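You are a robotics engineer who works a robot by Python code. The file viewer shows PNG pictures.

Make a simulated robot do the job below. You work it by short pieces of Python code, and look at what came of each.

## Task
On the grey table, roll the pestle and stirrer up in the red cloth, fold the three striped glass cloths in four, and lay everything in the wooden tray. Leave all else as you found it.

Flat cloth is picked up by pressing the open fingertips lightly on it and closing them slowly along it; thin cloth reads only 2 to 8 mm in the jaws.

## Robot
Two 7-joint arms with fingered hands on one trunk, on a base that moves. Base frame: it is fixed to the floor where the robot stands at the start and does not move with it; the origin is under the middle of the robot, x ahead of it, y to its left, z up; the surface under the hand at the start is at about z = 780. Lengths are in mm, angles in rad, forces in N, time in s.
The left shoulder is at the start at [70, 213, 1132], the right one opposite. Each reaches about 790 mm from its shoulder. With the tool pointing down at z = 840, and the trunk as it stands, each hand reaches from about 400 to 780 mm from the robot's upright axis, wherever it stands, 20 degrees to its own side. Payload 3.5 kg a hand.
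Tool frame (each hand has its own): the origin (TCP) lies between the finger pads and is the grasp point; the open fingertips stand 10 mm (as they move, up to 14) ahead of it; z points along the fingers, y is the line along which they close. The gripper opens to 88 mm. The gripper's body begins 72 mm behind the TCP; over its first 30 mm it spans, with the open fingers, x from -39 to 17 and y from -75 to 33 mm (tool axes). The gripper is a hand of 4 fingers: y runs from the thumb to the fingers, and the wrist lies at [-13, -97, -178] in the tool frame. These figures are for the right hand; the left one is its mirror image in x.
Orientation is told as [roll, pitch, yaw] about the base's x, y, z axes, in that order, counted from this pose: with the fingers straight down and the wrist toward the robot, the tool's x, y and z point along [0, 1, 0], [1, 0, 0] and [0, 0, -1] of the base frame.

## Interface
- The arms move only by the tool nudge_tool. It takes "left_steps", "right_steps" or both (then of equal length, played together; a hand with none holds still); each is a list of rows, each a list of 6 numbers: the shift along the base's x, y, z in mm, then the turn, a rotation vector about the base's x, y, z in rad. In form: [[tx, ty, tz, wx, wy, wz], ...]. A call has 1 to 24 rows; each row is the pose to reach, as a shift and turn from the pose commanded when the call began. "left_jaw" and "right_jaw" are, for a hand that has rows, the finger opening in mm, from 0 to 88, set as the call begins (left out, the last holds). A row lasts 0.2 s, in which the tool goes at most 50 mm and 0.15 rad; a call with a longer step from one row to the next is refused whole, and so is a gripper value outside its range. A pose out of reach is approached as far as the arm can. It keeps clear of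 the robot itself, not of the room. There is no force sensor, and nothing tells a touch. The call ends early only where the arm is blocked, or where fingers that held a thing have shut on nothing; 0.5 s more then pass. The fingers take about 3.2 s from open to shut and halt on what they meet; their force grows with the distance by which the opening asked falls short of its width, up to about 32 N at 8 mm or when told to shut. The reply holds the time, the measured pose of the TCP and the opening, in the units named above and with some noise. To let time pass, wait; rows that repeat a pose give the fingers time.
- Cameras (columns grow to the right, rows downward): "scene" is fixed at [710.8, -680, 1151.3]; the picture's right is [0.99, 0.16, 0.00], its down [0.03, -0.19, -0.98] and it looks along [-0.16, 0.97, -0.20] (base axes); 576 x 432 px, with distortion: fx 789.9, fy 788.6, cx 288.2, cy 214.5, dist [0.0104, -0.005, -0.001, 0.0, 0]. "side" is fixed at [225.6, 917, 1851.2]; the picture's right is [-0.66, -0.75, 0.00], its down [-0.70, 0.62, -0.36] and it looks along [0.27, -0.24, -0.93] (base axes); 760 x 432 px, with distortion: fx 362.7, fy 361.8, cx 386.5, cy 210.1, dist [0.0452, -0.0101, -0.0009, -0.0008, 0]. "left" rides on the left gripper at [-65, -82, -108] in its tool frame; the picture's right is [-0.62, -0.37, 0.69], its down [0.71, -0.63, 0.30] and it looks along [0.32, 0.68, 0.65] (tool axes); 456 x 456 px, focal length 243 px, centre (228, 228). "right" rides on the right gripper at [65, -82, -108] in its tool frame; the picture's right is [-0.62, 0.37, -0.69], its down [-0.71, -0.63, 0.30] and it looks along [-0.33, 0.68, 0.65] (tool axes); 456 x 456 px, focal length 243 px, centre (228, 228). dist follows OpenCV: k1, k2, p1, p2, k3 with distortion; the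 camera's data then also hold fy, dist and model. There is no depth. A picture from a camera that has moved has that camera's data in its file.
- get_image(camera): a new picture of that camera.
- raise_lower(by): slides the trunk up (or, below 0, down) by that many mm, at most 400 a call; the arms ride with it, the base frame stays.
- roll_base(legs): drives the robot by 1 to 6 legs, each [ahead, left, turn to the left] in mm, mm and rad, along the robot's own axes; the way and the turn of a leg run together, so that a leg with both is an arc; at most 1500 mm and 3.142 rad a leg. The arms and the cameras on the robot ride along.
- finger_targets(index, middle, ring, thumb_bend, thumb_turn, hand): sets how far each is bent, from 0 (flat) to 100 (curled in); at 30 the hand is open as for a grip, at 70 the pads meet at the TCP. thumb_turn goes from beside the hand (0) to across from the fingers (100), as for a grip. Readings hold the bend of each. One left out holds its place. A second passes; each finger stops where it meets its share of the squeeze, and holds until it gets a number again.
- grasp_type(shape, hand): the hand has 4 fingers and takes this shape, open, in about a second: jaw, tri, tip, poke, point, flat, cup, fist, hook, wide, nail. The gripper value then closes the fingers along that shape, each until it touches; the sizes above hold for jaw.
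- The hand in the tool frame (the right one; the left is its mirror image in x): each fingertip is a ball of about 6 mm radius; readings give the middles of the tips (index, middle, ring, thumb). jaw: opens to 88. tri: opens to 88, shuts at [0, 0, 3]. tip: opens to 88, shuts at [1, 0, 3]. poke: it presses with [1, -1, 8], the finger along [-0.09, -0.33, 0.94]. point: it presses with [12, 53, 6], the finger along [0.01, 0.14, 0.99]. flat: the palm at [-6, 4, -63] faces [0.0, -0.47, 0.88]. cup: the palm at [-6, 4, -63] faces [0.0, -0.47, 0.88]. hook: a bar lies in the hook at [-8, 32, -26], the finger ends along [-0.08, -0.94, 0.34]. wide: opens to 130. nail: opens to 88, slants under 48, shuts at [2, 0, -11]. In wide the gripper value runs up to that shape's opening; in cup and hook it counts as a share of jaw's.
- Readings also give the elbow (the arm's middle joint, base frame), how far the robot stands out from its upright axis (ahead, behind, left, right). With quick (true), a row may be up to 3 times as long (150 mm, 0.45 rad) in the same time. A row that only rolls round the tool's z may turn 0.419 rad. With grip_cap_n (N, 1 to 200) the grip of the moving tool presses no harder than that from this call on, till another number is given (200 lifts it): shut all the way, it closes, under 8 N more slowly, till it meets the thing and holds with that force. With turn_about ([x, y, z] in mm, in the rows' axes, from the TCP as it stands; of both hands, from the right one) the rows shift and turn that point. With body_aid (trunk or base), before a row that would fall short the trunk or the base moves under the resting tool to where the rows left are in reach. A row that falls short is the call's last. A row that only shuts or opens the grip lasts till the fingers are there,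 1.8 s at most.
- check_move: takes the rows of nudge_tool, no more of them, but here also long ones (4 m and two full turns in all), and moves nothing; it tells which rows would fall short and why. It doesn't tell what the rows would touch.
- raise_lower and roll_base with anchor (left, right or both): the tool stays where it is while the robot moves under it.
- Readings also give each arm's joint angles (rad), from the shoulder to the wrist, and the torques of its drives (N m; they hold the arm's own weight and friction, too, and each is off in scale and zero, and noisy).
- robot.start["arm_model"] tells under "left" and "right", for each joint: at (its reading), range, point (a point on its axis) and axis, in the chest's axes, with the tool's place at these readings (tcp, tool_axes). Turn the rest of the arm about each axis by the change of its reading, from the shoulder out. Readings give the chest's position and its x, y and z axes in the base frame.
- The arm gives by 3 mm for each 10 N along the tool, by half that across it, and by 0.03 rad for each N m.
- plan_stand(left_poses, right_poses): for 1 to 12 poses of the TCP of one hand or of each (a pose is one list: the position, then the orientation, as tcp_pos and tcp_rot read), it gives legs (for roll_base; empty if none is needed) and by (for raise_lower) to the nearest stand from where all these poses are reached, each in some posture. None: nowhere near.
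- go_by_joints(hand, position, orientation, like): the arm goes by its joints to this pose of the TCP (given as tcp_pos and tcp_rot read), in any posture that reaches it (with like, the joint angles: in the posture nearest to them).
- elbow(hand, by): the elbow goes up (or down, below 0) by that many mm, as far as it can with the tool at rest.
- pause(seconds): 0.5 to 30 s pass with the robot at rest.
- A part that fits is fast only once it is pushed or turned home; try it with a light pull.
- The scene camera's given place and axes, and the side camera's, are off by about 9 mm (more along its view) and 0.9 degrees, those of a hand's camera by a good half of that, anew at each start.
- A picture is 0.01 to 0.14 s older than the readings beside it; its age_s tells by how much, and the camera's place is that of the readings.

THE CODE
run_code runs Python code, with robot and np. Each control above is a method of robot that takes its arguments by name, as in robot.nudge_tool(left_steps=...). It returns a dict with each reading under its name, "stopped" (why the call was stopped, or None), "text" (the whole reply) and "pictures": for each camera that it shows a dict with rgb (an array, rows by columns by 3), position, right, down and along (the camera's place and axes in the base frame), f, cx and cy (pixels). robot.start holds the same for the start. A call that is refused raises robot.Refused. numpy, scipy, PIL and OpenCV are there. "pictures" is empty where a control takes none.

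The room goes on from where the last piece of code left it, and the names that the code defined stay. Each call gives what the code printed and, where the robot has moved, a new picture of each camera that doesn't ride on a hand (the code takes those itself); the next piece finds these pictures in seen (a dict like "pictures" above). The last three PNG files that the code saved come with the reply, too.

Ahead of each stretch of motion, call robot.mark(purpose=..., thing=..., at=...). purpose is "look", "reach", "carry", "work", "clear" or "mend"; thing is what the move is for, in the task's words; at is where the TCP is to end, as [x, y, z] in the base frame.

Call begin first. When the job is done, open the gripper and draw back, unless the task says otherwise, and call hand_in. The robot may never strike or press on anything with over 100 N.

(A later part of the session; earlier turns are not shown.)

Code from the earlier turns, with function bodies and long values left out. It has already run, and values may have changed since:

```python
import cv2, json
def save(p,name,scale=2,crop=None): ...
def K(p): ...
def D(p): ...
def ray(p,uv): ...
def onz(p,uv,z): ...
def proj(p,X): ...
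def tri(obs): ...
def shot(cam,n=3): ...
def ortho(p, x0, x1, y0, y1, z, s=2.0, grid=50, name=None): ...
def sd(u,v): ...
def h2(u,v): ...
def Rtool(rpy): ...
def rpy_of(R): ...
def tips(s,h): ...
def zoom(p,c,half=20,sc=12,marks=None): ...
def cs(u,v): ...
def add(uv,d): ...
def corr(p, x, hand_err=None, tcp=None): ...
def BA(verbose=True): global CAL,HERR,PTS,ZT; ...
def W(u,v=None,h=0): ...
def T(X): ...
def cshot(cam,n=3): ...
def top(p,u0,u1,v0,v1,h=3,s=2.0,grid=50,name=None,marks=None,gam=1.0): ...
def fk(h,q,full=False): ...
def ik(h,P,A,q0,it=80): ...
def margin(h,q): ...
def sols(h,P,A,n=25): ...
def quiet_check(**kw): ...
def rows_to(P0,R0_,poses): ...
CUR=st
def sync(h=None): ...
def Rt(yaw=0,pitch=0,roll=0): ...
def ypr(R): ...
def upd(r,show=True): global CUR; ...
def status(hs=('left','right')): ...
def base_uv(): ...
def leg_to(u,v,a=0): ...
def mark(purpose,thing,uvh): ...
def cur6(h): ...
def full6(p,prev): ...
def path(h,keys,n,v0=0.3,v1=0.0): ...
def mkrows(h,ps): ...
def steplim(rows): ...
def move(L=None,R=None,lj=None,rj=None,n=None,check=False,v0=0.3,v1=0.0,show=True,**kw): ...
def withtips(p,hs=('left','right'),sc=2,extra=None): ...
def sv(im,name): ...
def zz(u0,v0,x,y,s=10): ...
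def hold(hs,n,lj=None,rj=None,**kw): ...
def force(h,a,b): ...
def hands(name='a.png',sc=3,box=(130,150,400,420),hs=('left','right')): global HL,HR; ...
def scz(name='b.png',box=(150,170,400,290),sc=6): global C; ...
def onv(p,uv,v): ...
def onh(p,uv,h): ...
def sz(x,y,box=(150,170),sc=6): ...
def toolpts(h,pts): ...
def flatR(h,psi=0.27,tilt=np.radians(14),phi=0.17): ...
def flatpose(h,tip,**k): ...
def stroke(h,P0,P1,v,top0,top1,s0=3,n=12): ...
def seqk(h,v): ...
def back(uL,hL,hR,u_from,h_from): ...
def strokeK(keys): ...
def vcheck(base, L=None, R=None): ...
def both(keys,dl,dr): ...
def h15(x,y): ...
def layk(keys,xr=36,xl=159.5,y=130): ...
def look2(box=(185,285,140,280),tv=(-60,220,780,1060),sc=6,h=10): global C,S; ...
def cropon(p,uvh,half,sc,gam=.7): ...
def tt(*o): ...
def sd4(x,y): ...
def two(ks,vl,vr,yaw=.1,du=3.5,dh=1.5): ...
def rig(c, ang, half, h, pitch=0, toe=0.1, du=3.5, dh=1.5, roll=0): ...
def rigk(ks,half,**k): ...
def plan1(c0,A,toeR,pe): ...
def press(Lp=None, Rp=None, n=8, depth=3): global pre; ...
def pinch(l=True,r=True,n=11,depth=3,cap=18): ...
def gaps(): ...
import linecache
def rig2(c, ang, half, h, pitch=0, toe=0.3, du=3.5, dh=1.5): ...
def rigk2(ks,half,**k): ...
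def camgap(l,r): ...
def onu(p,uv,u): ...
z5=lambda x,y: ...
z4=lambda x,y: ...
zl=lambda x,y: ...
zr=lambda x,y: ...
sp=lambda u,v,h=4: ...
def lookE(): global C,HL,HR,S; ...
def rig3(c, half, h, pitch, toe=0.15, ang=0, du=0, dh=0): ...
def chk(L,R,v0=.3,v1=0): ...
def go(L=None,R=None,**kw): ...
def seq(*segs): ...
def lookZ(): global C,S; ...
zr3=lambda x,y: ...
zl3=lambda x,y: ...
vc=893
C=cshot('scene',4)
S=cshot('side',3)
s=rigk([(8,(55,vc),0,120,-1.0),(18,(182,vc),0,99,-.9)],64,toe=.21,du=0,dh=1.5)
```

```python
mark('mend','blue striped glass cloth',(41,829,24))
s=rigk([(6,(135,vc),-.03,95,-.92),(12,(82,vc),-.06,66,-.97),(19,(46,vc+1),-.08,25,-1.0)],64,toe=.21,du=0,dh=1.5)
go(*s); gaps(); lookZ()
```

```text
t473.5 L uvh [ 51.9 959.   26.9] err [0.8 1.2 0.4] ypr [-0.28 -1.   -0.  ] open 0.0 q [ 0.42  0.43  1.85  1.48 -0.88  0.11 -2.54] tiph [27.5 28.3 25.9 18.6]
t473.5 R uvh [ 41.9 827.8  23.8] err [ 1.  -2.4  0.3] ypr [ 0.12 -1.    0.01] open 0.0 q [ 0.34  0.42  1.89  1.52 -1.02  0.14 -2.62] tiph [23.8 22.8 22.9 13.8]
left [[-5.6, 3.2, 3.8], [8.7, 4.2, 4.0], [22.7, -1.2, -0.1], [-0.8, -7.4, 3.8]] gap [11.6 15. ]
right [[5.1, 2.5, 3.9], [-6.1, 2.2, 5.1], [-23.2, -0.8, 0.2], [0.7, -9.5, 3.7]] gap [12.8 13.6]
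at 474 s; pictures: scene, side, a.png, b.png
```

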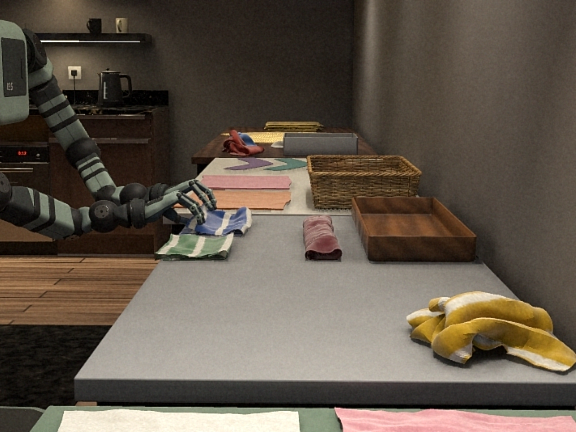

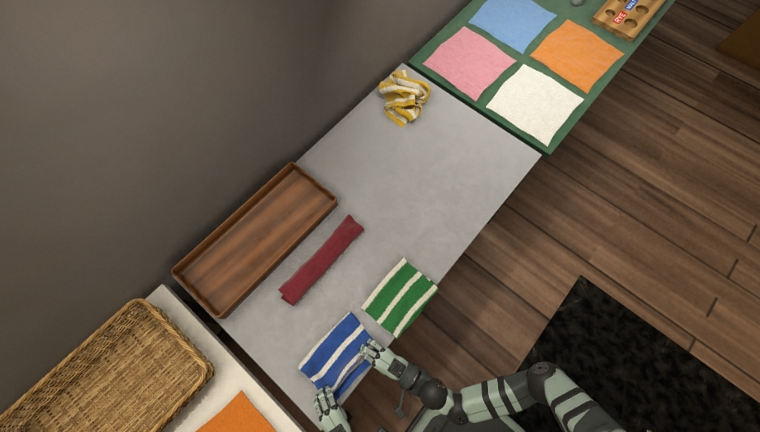

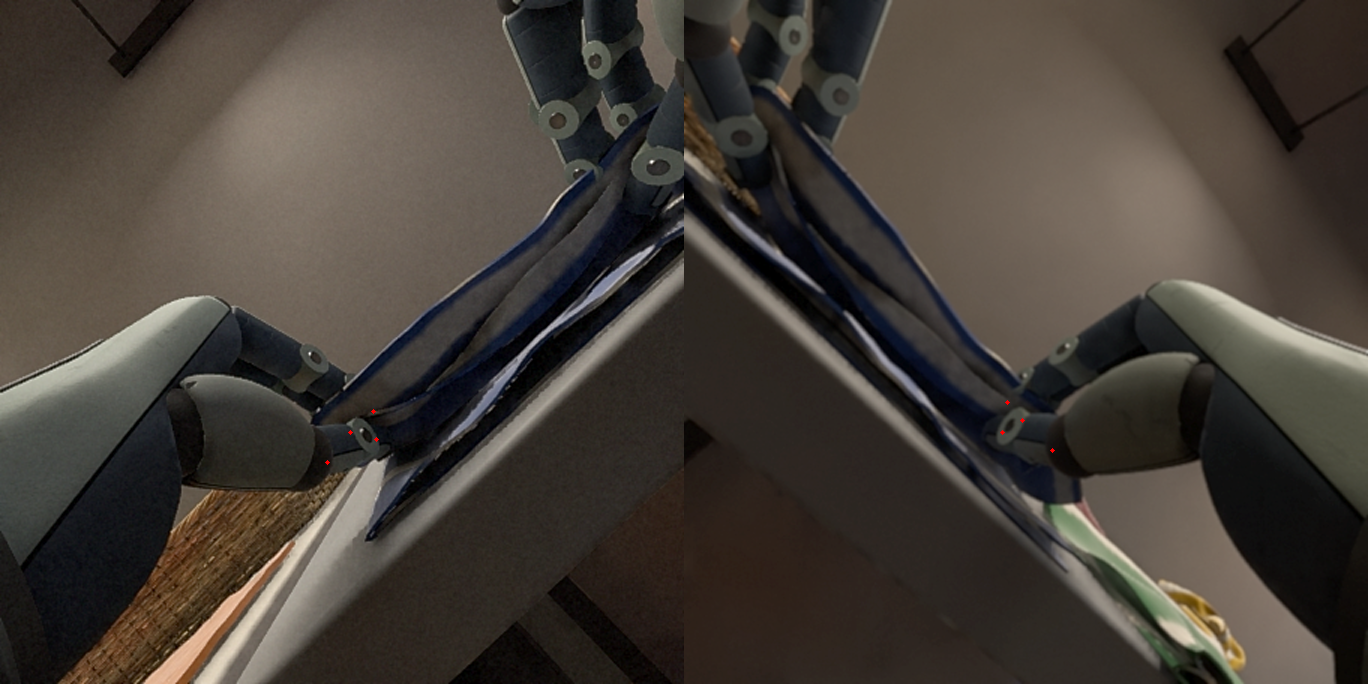

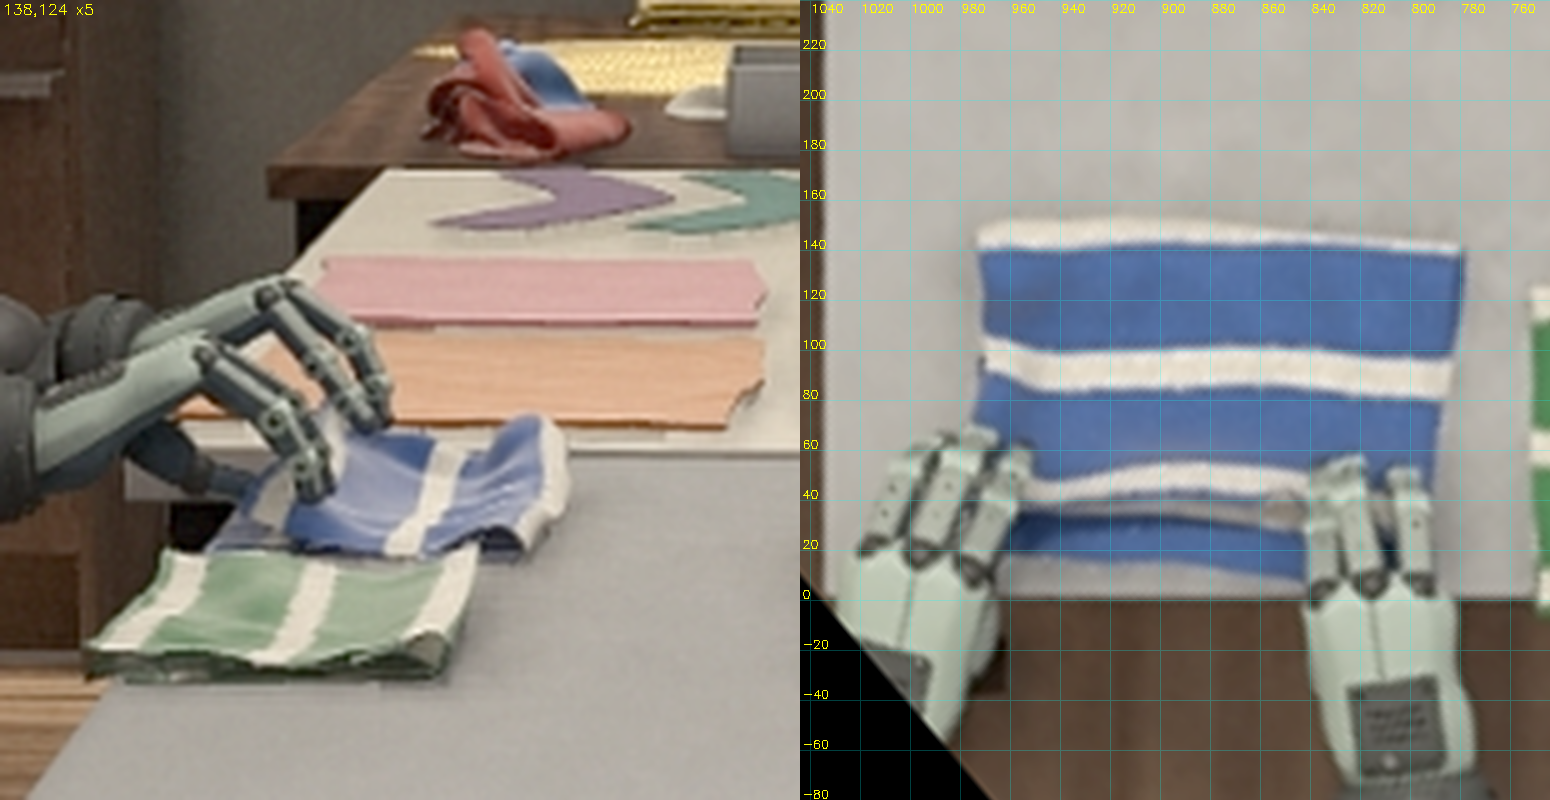

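```python
s=rigk([(4,(38,vc+1),-.11,24,-1.0)],64,toe=.21,du=0,dh=1.5); go(*s,show=False)
mark('clear','blue striped glass cloth',(-45,820,60))
s=rigk([(4,(35,vc+1),-.11,29,-1.0),(11,(-20,vc+1),-.08,31,-1.0),(16,(-42,vc),0,55,-.95)],65,toe=.21,du=0,dh=1.5)
go(*s,lj=22,rj=22); lookZ()
S=cshot('side',8); top(S,-40,280,520,1060,4,3,grid=20,gam=.7,name='c.png')
```

```text
t479.5 L uvh [-41.8 958.7  57.5] err [0.2 0.7 1. ] ypr [-0.2  -0.95 -0.  ] open 22.7 q [ 0.25  0.5   1.77  1.89 -1.14  0.22 -2.9 ] tiph [70.  70.5 71.  41.5]
t479.5 R uvh [-41.3 825.1  53.8] err [ 0.7 -2.9  0.3] ypr [ 0.2  -0.95  0.  ] open 22.4 q [ 0.22  0.61  1.82  1.92 -1.1   0.19 -2.82] tiph [66.4 65.9 68.2 38. ]
at 480 s; pictures: scene, side, a.png, b.png, c.png
```

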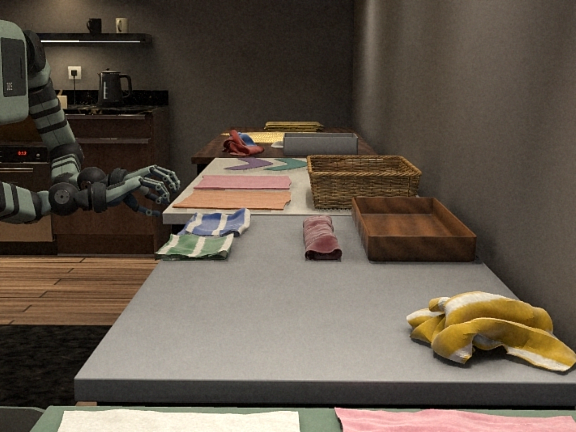

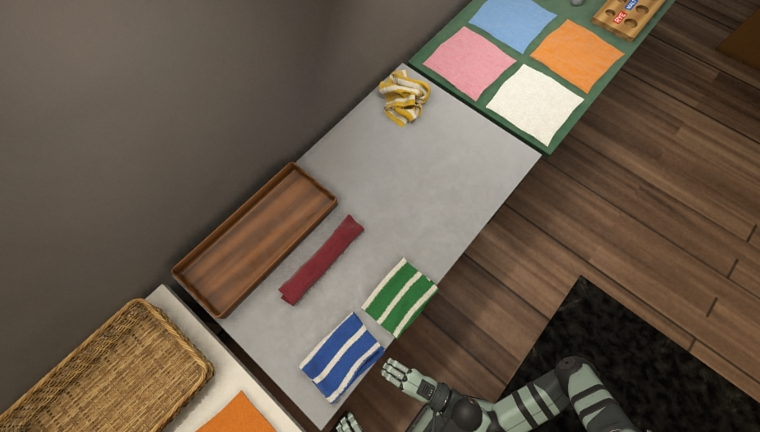

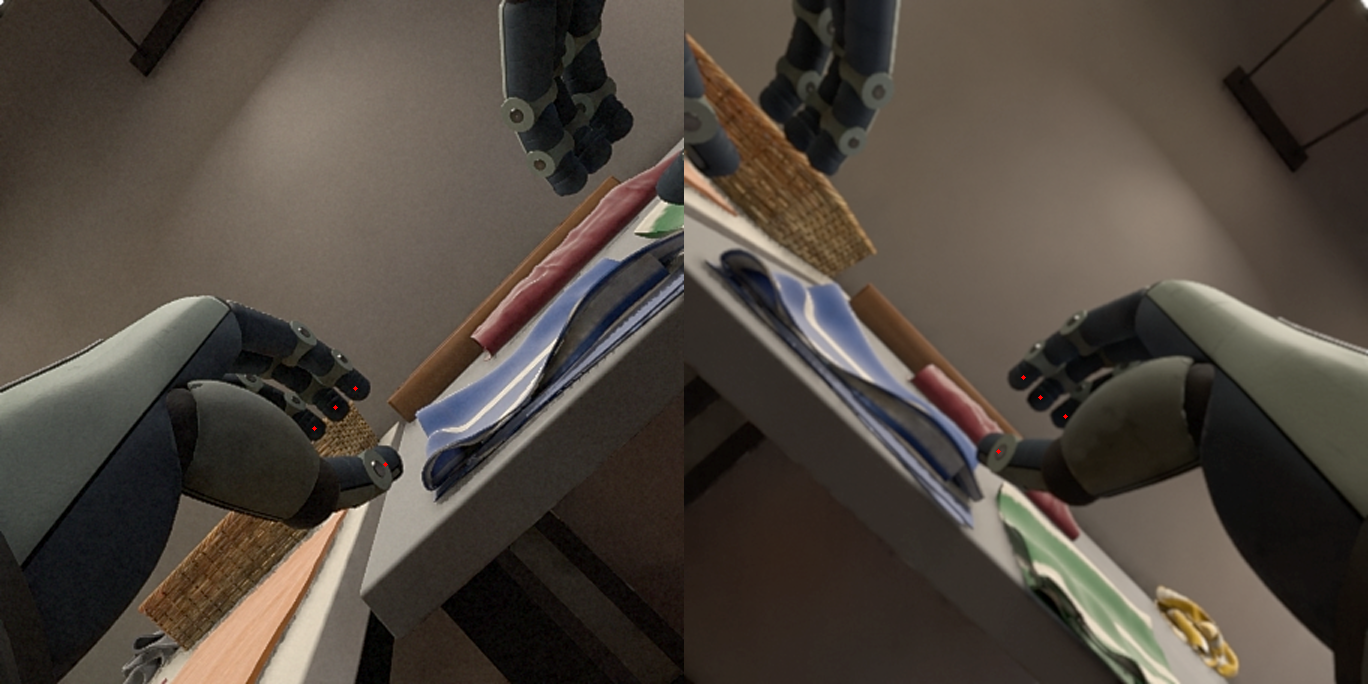

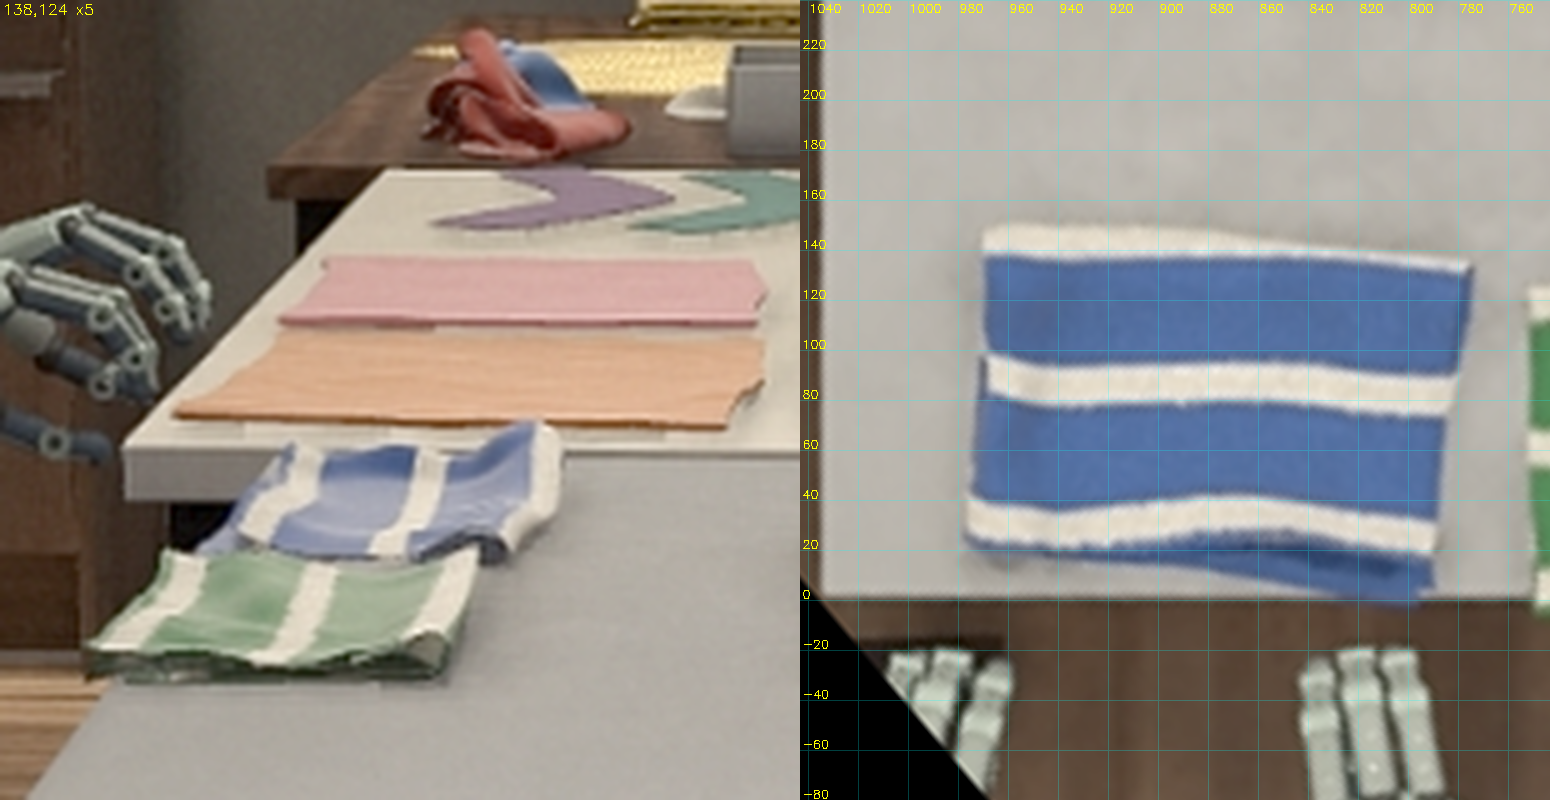

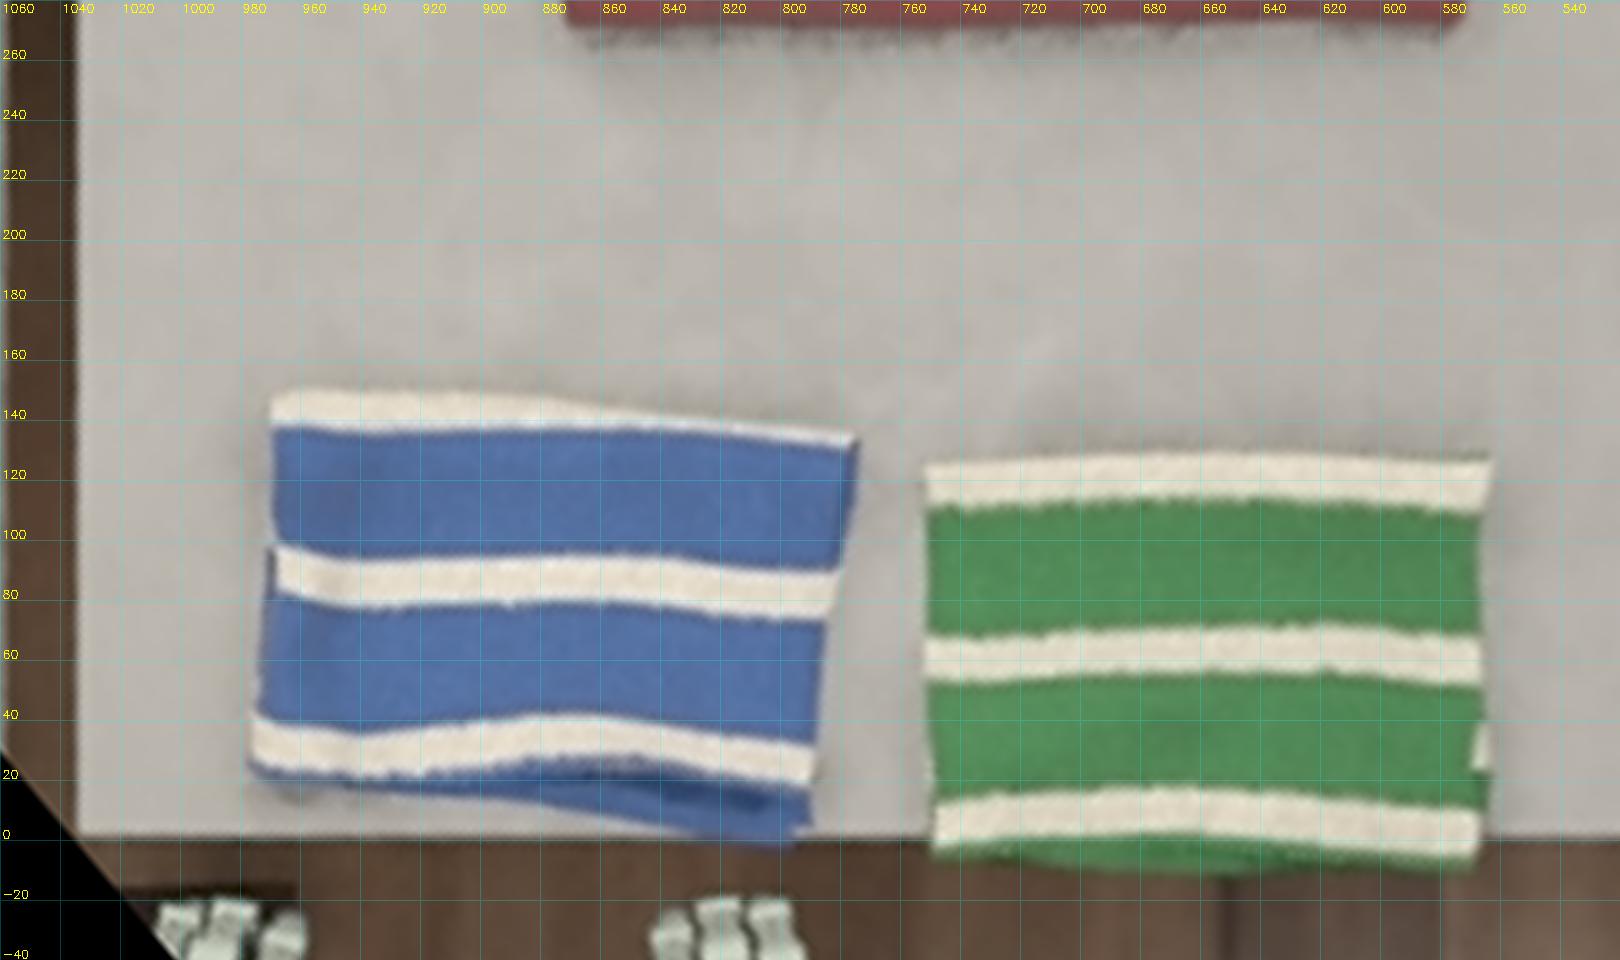

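```python
S=cshot('side',12);C=cshot('scene',12)
sv(np.hstack([top(S,370,620,-10,260,20,3.2,grid=20,gam=.8),cropon(C,(490,120,25),100,4)]),'a.png')
sync()
for hh,uu in((130,0),(110,-30),(90,30)):
    Lk=[(8,(-30,1000,60,-.2,-.5,0)),(18,(uu,1010,hh,-.2,0,0))]; Rk=[(8,(-30,800,60,.2,-.5,0)),(18,(uu,790,hh,.2,0,0))]
    print(hh,uu,chk(Lk,Rk))
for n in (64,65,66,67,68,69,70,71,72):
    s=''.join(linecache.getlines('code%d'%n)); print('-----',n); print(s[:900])
```

```text
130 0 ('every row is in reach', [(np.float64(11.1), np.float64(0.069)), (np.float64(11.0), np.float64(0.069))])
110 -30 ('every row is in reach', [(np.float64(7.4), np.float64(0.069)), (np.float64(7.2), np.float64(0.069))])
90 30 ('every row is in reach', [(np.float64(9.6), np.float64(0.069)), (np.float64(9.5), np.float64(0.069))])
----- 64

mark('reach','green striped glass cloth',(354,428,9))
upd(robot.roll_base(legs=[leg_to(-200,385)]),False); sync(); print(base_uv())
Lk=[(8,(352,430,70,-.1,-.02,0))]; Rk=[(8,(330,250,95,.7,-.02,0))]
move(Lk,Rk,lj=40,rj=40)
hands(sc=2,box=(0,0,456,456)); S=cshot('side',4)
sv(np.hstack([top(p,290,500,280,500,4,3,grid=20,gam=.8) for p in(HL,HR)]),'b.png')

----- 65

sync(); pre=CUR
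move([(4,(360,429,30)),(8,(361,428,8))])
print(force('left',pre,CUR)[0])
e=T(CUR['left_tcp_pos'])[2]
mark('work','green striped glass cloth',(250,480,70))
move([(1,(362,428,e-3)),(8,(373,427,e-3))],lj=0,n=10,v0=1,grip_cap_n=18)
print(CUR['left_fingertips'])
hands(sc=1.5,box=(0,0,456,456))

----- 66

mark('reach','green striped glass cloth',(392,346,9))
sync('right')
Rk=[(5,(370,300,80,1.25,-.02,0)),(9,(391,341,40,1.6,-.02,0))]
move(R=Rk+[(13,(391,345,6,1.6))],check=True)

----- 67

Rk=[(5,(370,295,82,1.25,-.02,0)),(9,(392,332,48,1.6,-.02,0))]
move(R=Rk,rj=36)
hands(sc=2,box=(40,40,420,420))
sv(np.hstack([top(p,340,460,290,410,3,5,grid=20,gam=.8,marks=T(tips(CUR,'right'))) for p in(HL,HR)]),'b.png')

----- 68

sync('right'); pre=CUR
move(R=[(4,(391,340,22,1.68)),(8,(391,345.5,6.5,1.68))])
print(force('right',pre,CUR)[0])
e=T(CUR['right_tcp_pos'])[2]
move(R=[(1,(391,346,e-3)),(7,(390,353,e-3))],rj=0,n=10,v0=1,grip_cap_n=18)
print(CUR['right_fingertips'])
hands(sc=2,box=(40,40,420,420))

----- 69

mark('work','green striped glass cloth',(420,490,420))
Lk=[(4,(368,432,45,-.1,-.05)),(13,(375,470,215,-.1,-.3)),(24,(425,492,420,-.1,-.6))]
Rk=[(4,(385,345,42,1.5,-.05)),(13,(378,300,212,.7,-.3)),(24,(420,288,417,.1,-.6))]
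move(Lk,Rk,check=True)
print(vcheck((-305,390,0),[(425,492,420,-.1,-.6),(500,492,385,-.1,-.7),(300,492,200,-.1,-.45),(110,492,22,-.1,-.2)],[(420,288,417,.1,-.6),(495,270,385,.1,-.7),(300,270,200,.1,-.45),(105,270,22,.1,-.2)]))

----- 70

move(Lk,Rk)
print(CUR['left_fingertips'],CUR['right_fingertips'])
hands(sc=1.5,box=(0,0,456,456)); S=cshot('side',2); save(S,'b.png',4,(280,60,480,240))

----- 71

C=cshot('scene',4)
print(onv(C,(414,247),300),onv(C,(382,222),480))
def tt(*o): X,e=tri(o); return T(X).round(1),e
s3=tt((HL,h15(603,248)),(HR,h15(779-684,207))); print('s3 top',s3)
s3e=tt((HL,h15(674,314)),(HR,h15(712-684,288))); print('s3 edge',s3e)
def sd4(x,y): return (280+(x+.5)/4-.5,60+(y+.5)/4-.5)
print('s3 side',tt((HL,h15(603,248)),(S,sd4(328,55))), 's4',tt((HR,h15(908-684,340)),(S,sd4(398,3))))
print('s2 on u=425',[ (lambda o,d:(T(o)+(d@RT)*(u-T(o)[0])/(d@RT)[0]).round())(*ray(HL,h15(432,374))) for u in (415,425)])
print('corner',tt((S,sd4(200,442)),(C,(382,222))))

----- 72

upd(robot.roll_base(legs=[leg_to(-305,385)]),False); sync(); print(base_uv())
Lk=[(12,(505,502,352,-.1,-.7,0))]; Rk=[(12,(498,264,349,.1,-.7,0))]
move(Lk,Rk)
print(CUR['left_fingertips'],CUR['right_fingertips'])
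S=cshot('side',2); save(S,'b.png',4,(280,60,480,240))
at 480 s; pictures: scene, side, a.png
```

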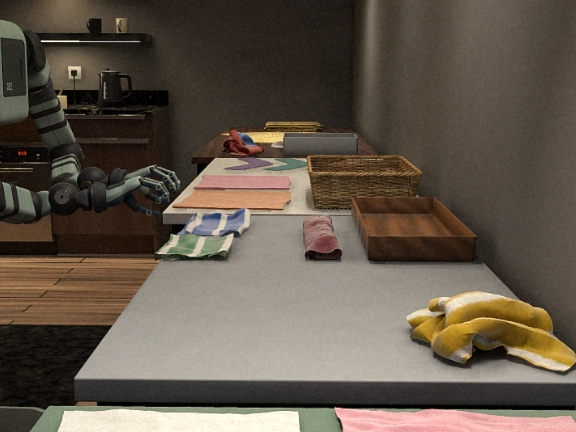

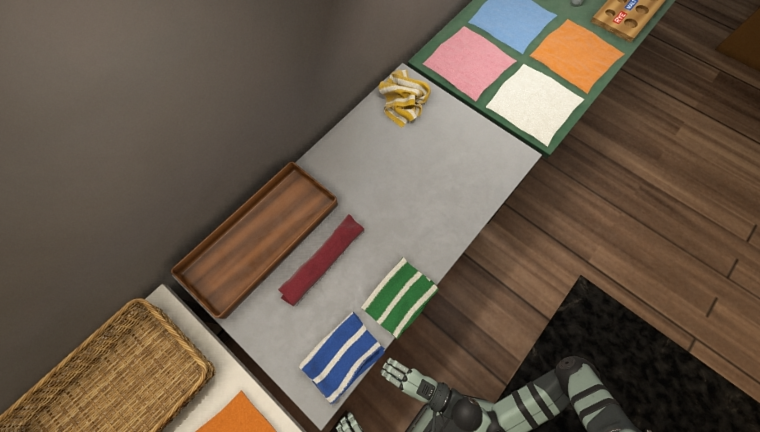

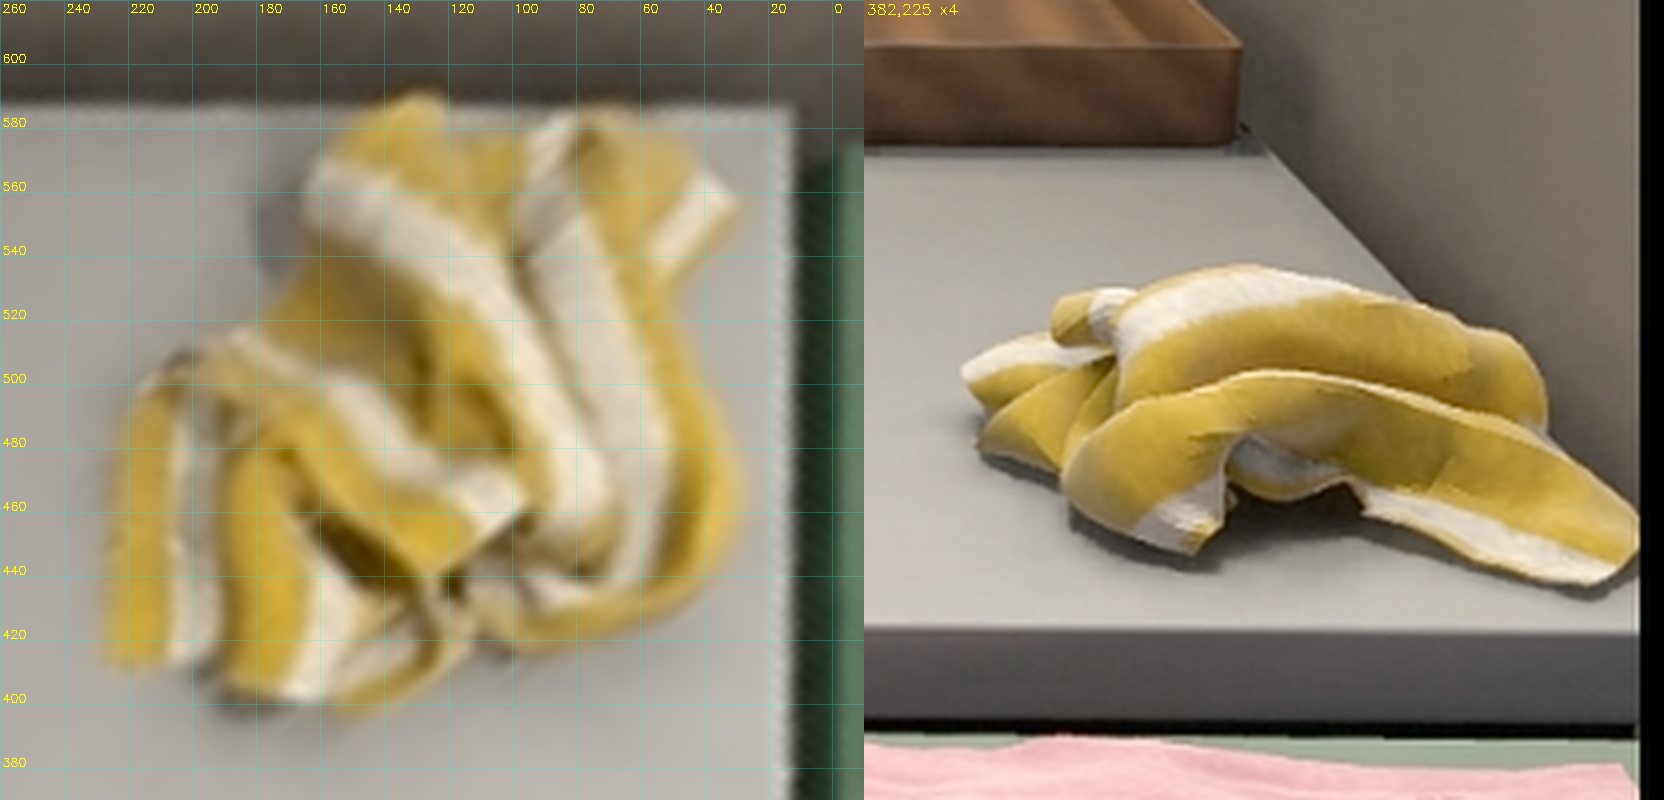

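```python
print({k:v for k,v in CUR.items() if 'stand' in k or 'ahead' in k or 'chest' in k})
print([k for k in CUR])
sv(top(S,-700,300,-300,1200,-801,1.0,grid=100,gam=.6),'a.png')
sv(cv2.resize((255*(C['rgb']/255.)**0.4).astype(np.uint8),None,fx=2,fy=2,interpolation=cv2.INTER_CUBIC),'b.png')
```

```text
{'stands out': [510.0, 260.0, 390.0, 430.0], 'chest position': [-273.8, 965.7, 1186.2], 'chest axes': [[0.9904, 0.1366, -0.0202], [-0.1366, 0.9906, 0.0001], [0.0201, 0.0026, 0.9998]]}
['stopped', 'text', 'time_s', 'left_tcp_pos', 'left_tcp_rot', 'left_opening', 'left_shape', 'left_bend', 'left_fingertips', 'left_joint angles', 'left_joint torques', 'left_elbow', 'right_tcp_pos', 'right_tcp_rot', 'right_opening', 'right_shape', 'right_bend', 'right_fingertips', 'right_joint angles', 'right_joint torques', 'right_elbow', "left joints allow a turn about the tool's z of", "right joints allow a turn about the tool's z of", 'trunk travel left (down, up)', 'robot x, y, heading', 'stands out', 'chest position', 'chest axes', 'pictures']
at 480 s; pictures: a.png, b.png
```

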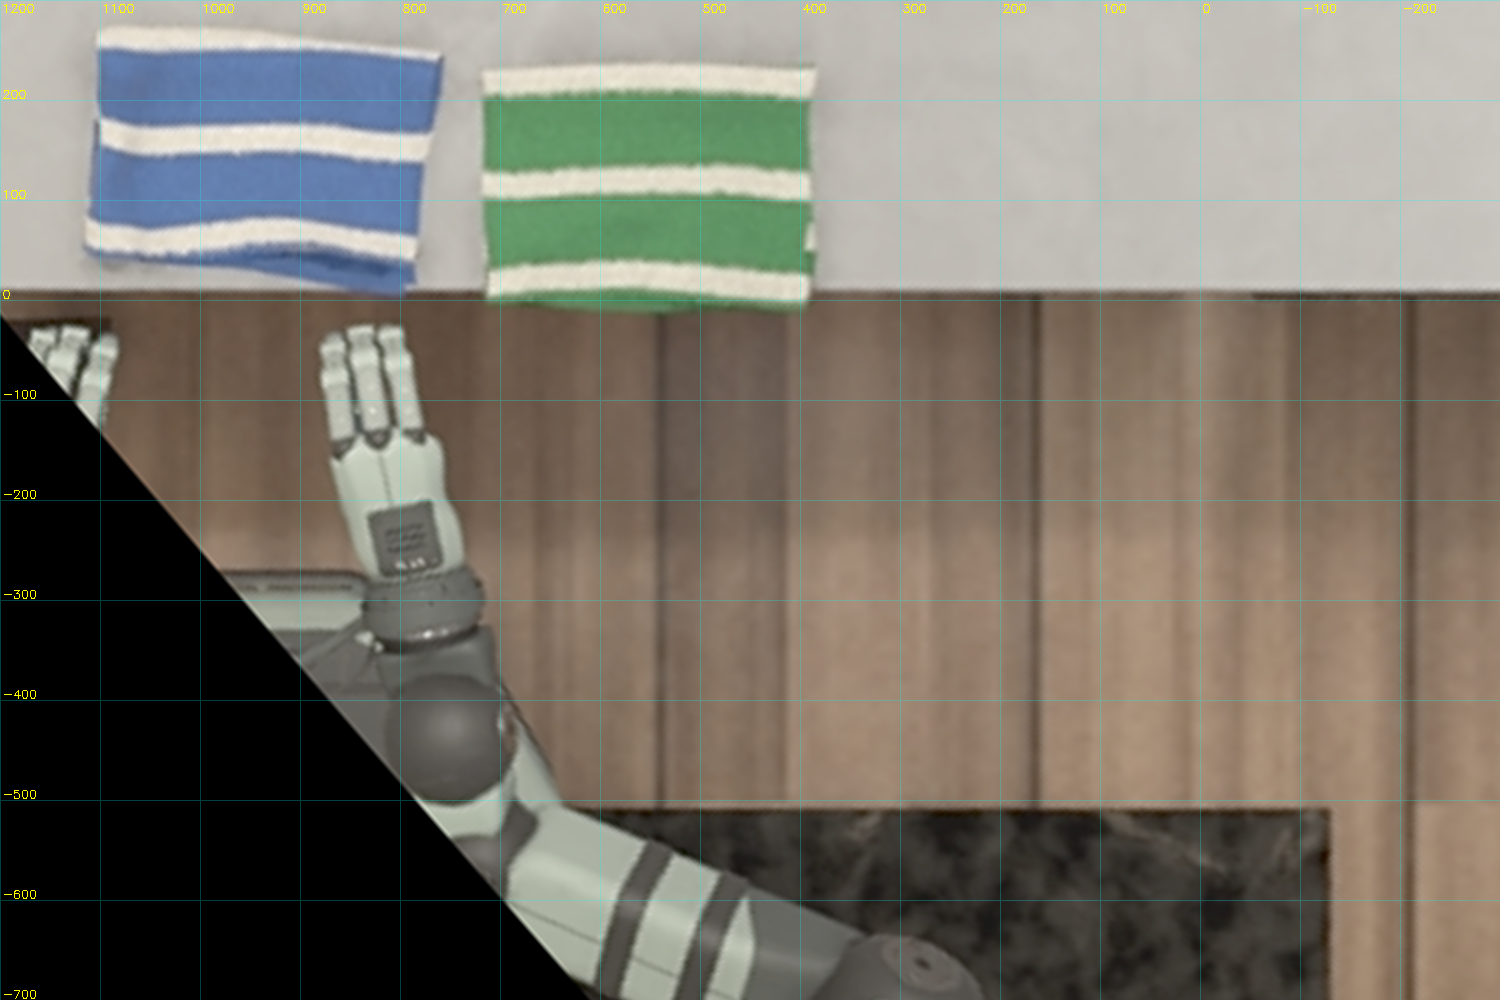

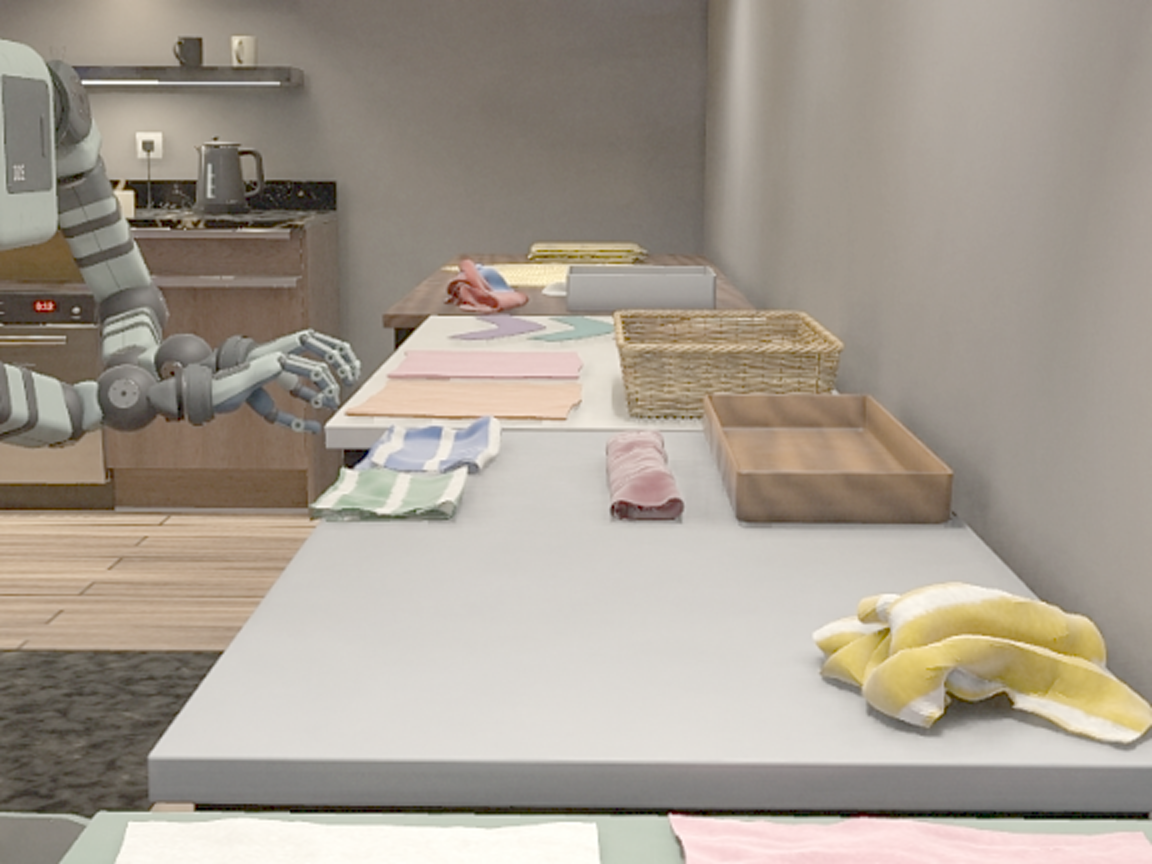

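```python
mark('reach','yellow striped glass cloth',(450,208,9))
Lk=[(8,(-25,985,66,-.2,-.5,0)),(17,(50,990,105,-.15,-.02,0))]; Rk=[(8,(-25,795,66,.2,-.5,0)),(17,(20,740,115,.4,-.02,0))]
go(Lk,Rk,lj=40,rj=40)
upd(robot.roll_base(legs=[leg_to(-225,265)]),False); sync(); print(base_uv()); status()
hands(sc=1.5,box=(0,0,456,456))
```

```text
t483.4 L uvh [ 51.3 990.2 103.9] err [ 1.3  0.2 -1.1] ypr [-0.16 -0.03 -0.  ] open 38.9 q [ 0.96  0.36  2.4   1.65  1.5   1.04 -1.04] tiph [101.  102.2 103.9 101.4]
t483.4 R uvh [ 19.5 740.5 114.5] err [-0.5  0.5 -0.5] ypr [ 0.41 -0.02 -0.  ] open 38.6 q [ 1.11  0.86  2.12  1.9   1.19  0.54 -1.24] tiph [111.4 112.  114.  111.4]
(array([-221.7,  274.7]), 0.006, 1184.2)
t487.5 L uvh [347.1 352.3 103.7] err [0. 0. 0.] ypr [-0.15 -0.02  0.  ] open 38.9 q [ 0.91  0.29  2.51  1.53  1.45  1.11 -1.22] tiph [100.4 101.7 103.5 101.6]
t487.5 R uvh [317.3 104.1 114.5] err [0. 0. 0.] ypr [ 0.41 -0.02 -0.  ] open 38.6 q [ 1.12  0.82  2.1   1.8   1.16  0.52 -1.31] tiph [111.4 112.  114.  111.4]
at 487 s; pictures: scene, side, a.png
```

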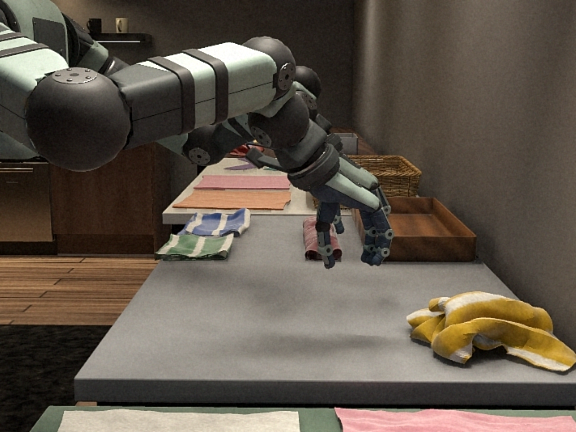

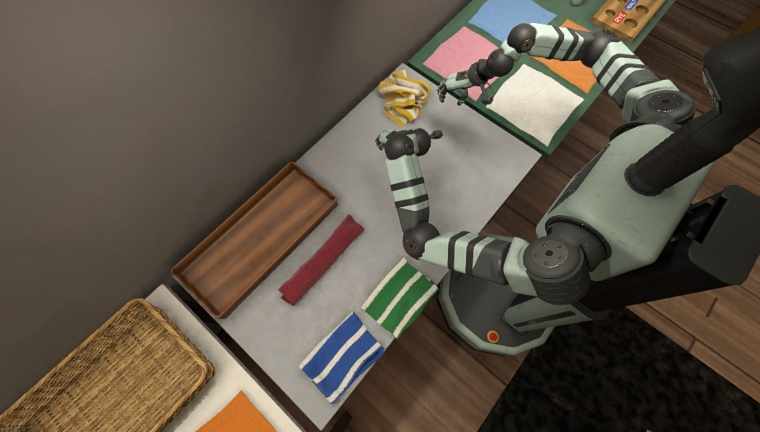

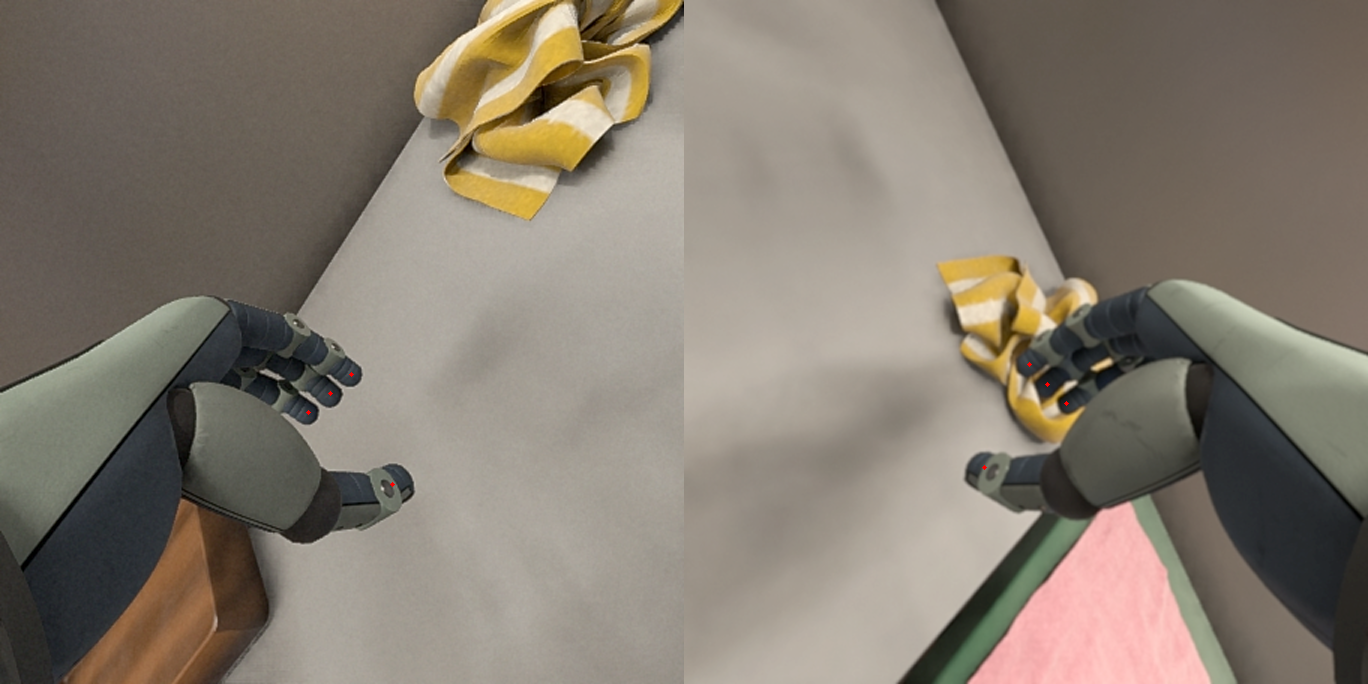

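```python
HL=cshot('left',10); HR=cshot('right',10); YL0,YR0=HL,HR
a=cv2.resize((255*(HL['rgb'][0:160,266:456]/255.)**0.8).astype(np.uint8),None,fx=5,fy=5,interpolation=cv2.INTER_LANCZOS4)
b=cv2.resize((255*(HR['rgb'][155:315,150:300]/255.)**0.8).astype(np.uint8),None,fx=5,fy=5,interpolation=cv2.INTER_LANCZOS4)
sv(np.hstack([a,b]),'a.png')
sv(np.hstack([top(p,380,560,100,260,3,4.5,grid=20,gam=.8) for p in(HL,HR)]),'b.png')
print(T(CUR['left_elbow']),T(CUR['right_elbow']))
print(tt((HL,h15(530,220)),(HR,h15(937-684,263))))
print(chk([(10,(450,209,45,-.05,-.02,0)),(14,(450,209,8))],None))
```

```text
[ 86.2106335  551.80671133 225.5       ] [  51.22748676 -139.73576708  299.5       ]
(array([421.5, 216. ,  -1.7]), [0.1, 0.1])
('left hand would fall short: row 12, 13, 14 (row 12: joint 2 at its end (1 is at the shoulder); short by 12.0 mm and 0.0 rad; the last pose is in reach with the trunk moved by -50.0 mm; with body_aid the robot looks for a place from which the rows are in reach)', [(np.float64(25.9), np.float64(0.014))])
at 487 s; pictures: scene, side, a.png, b.png
```

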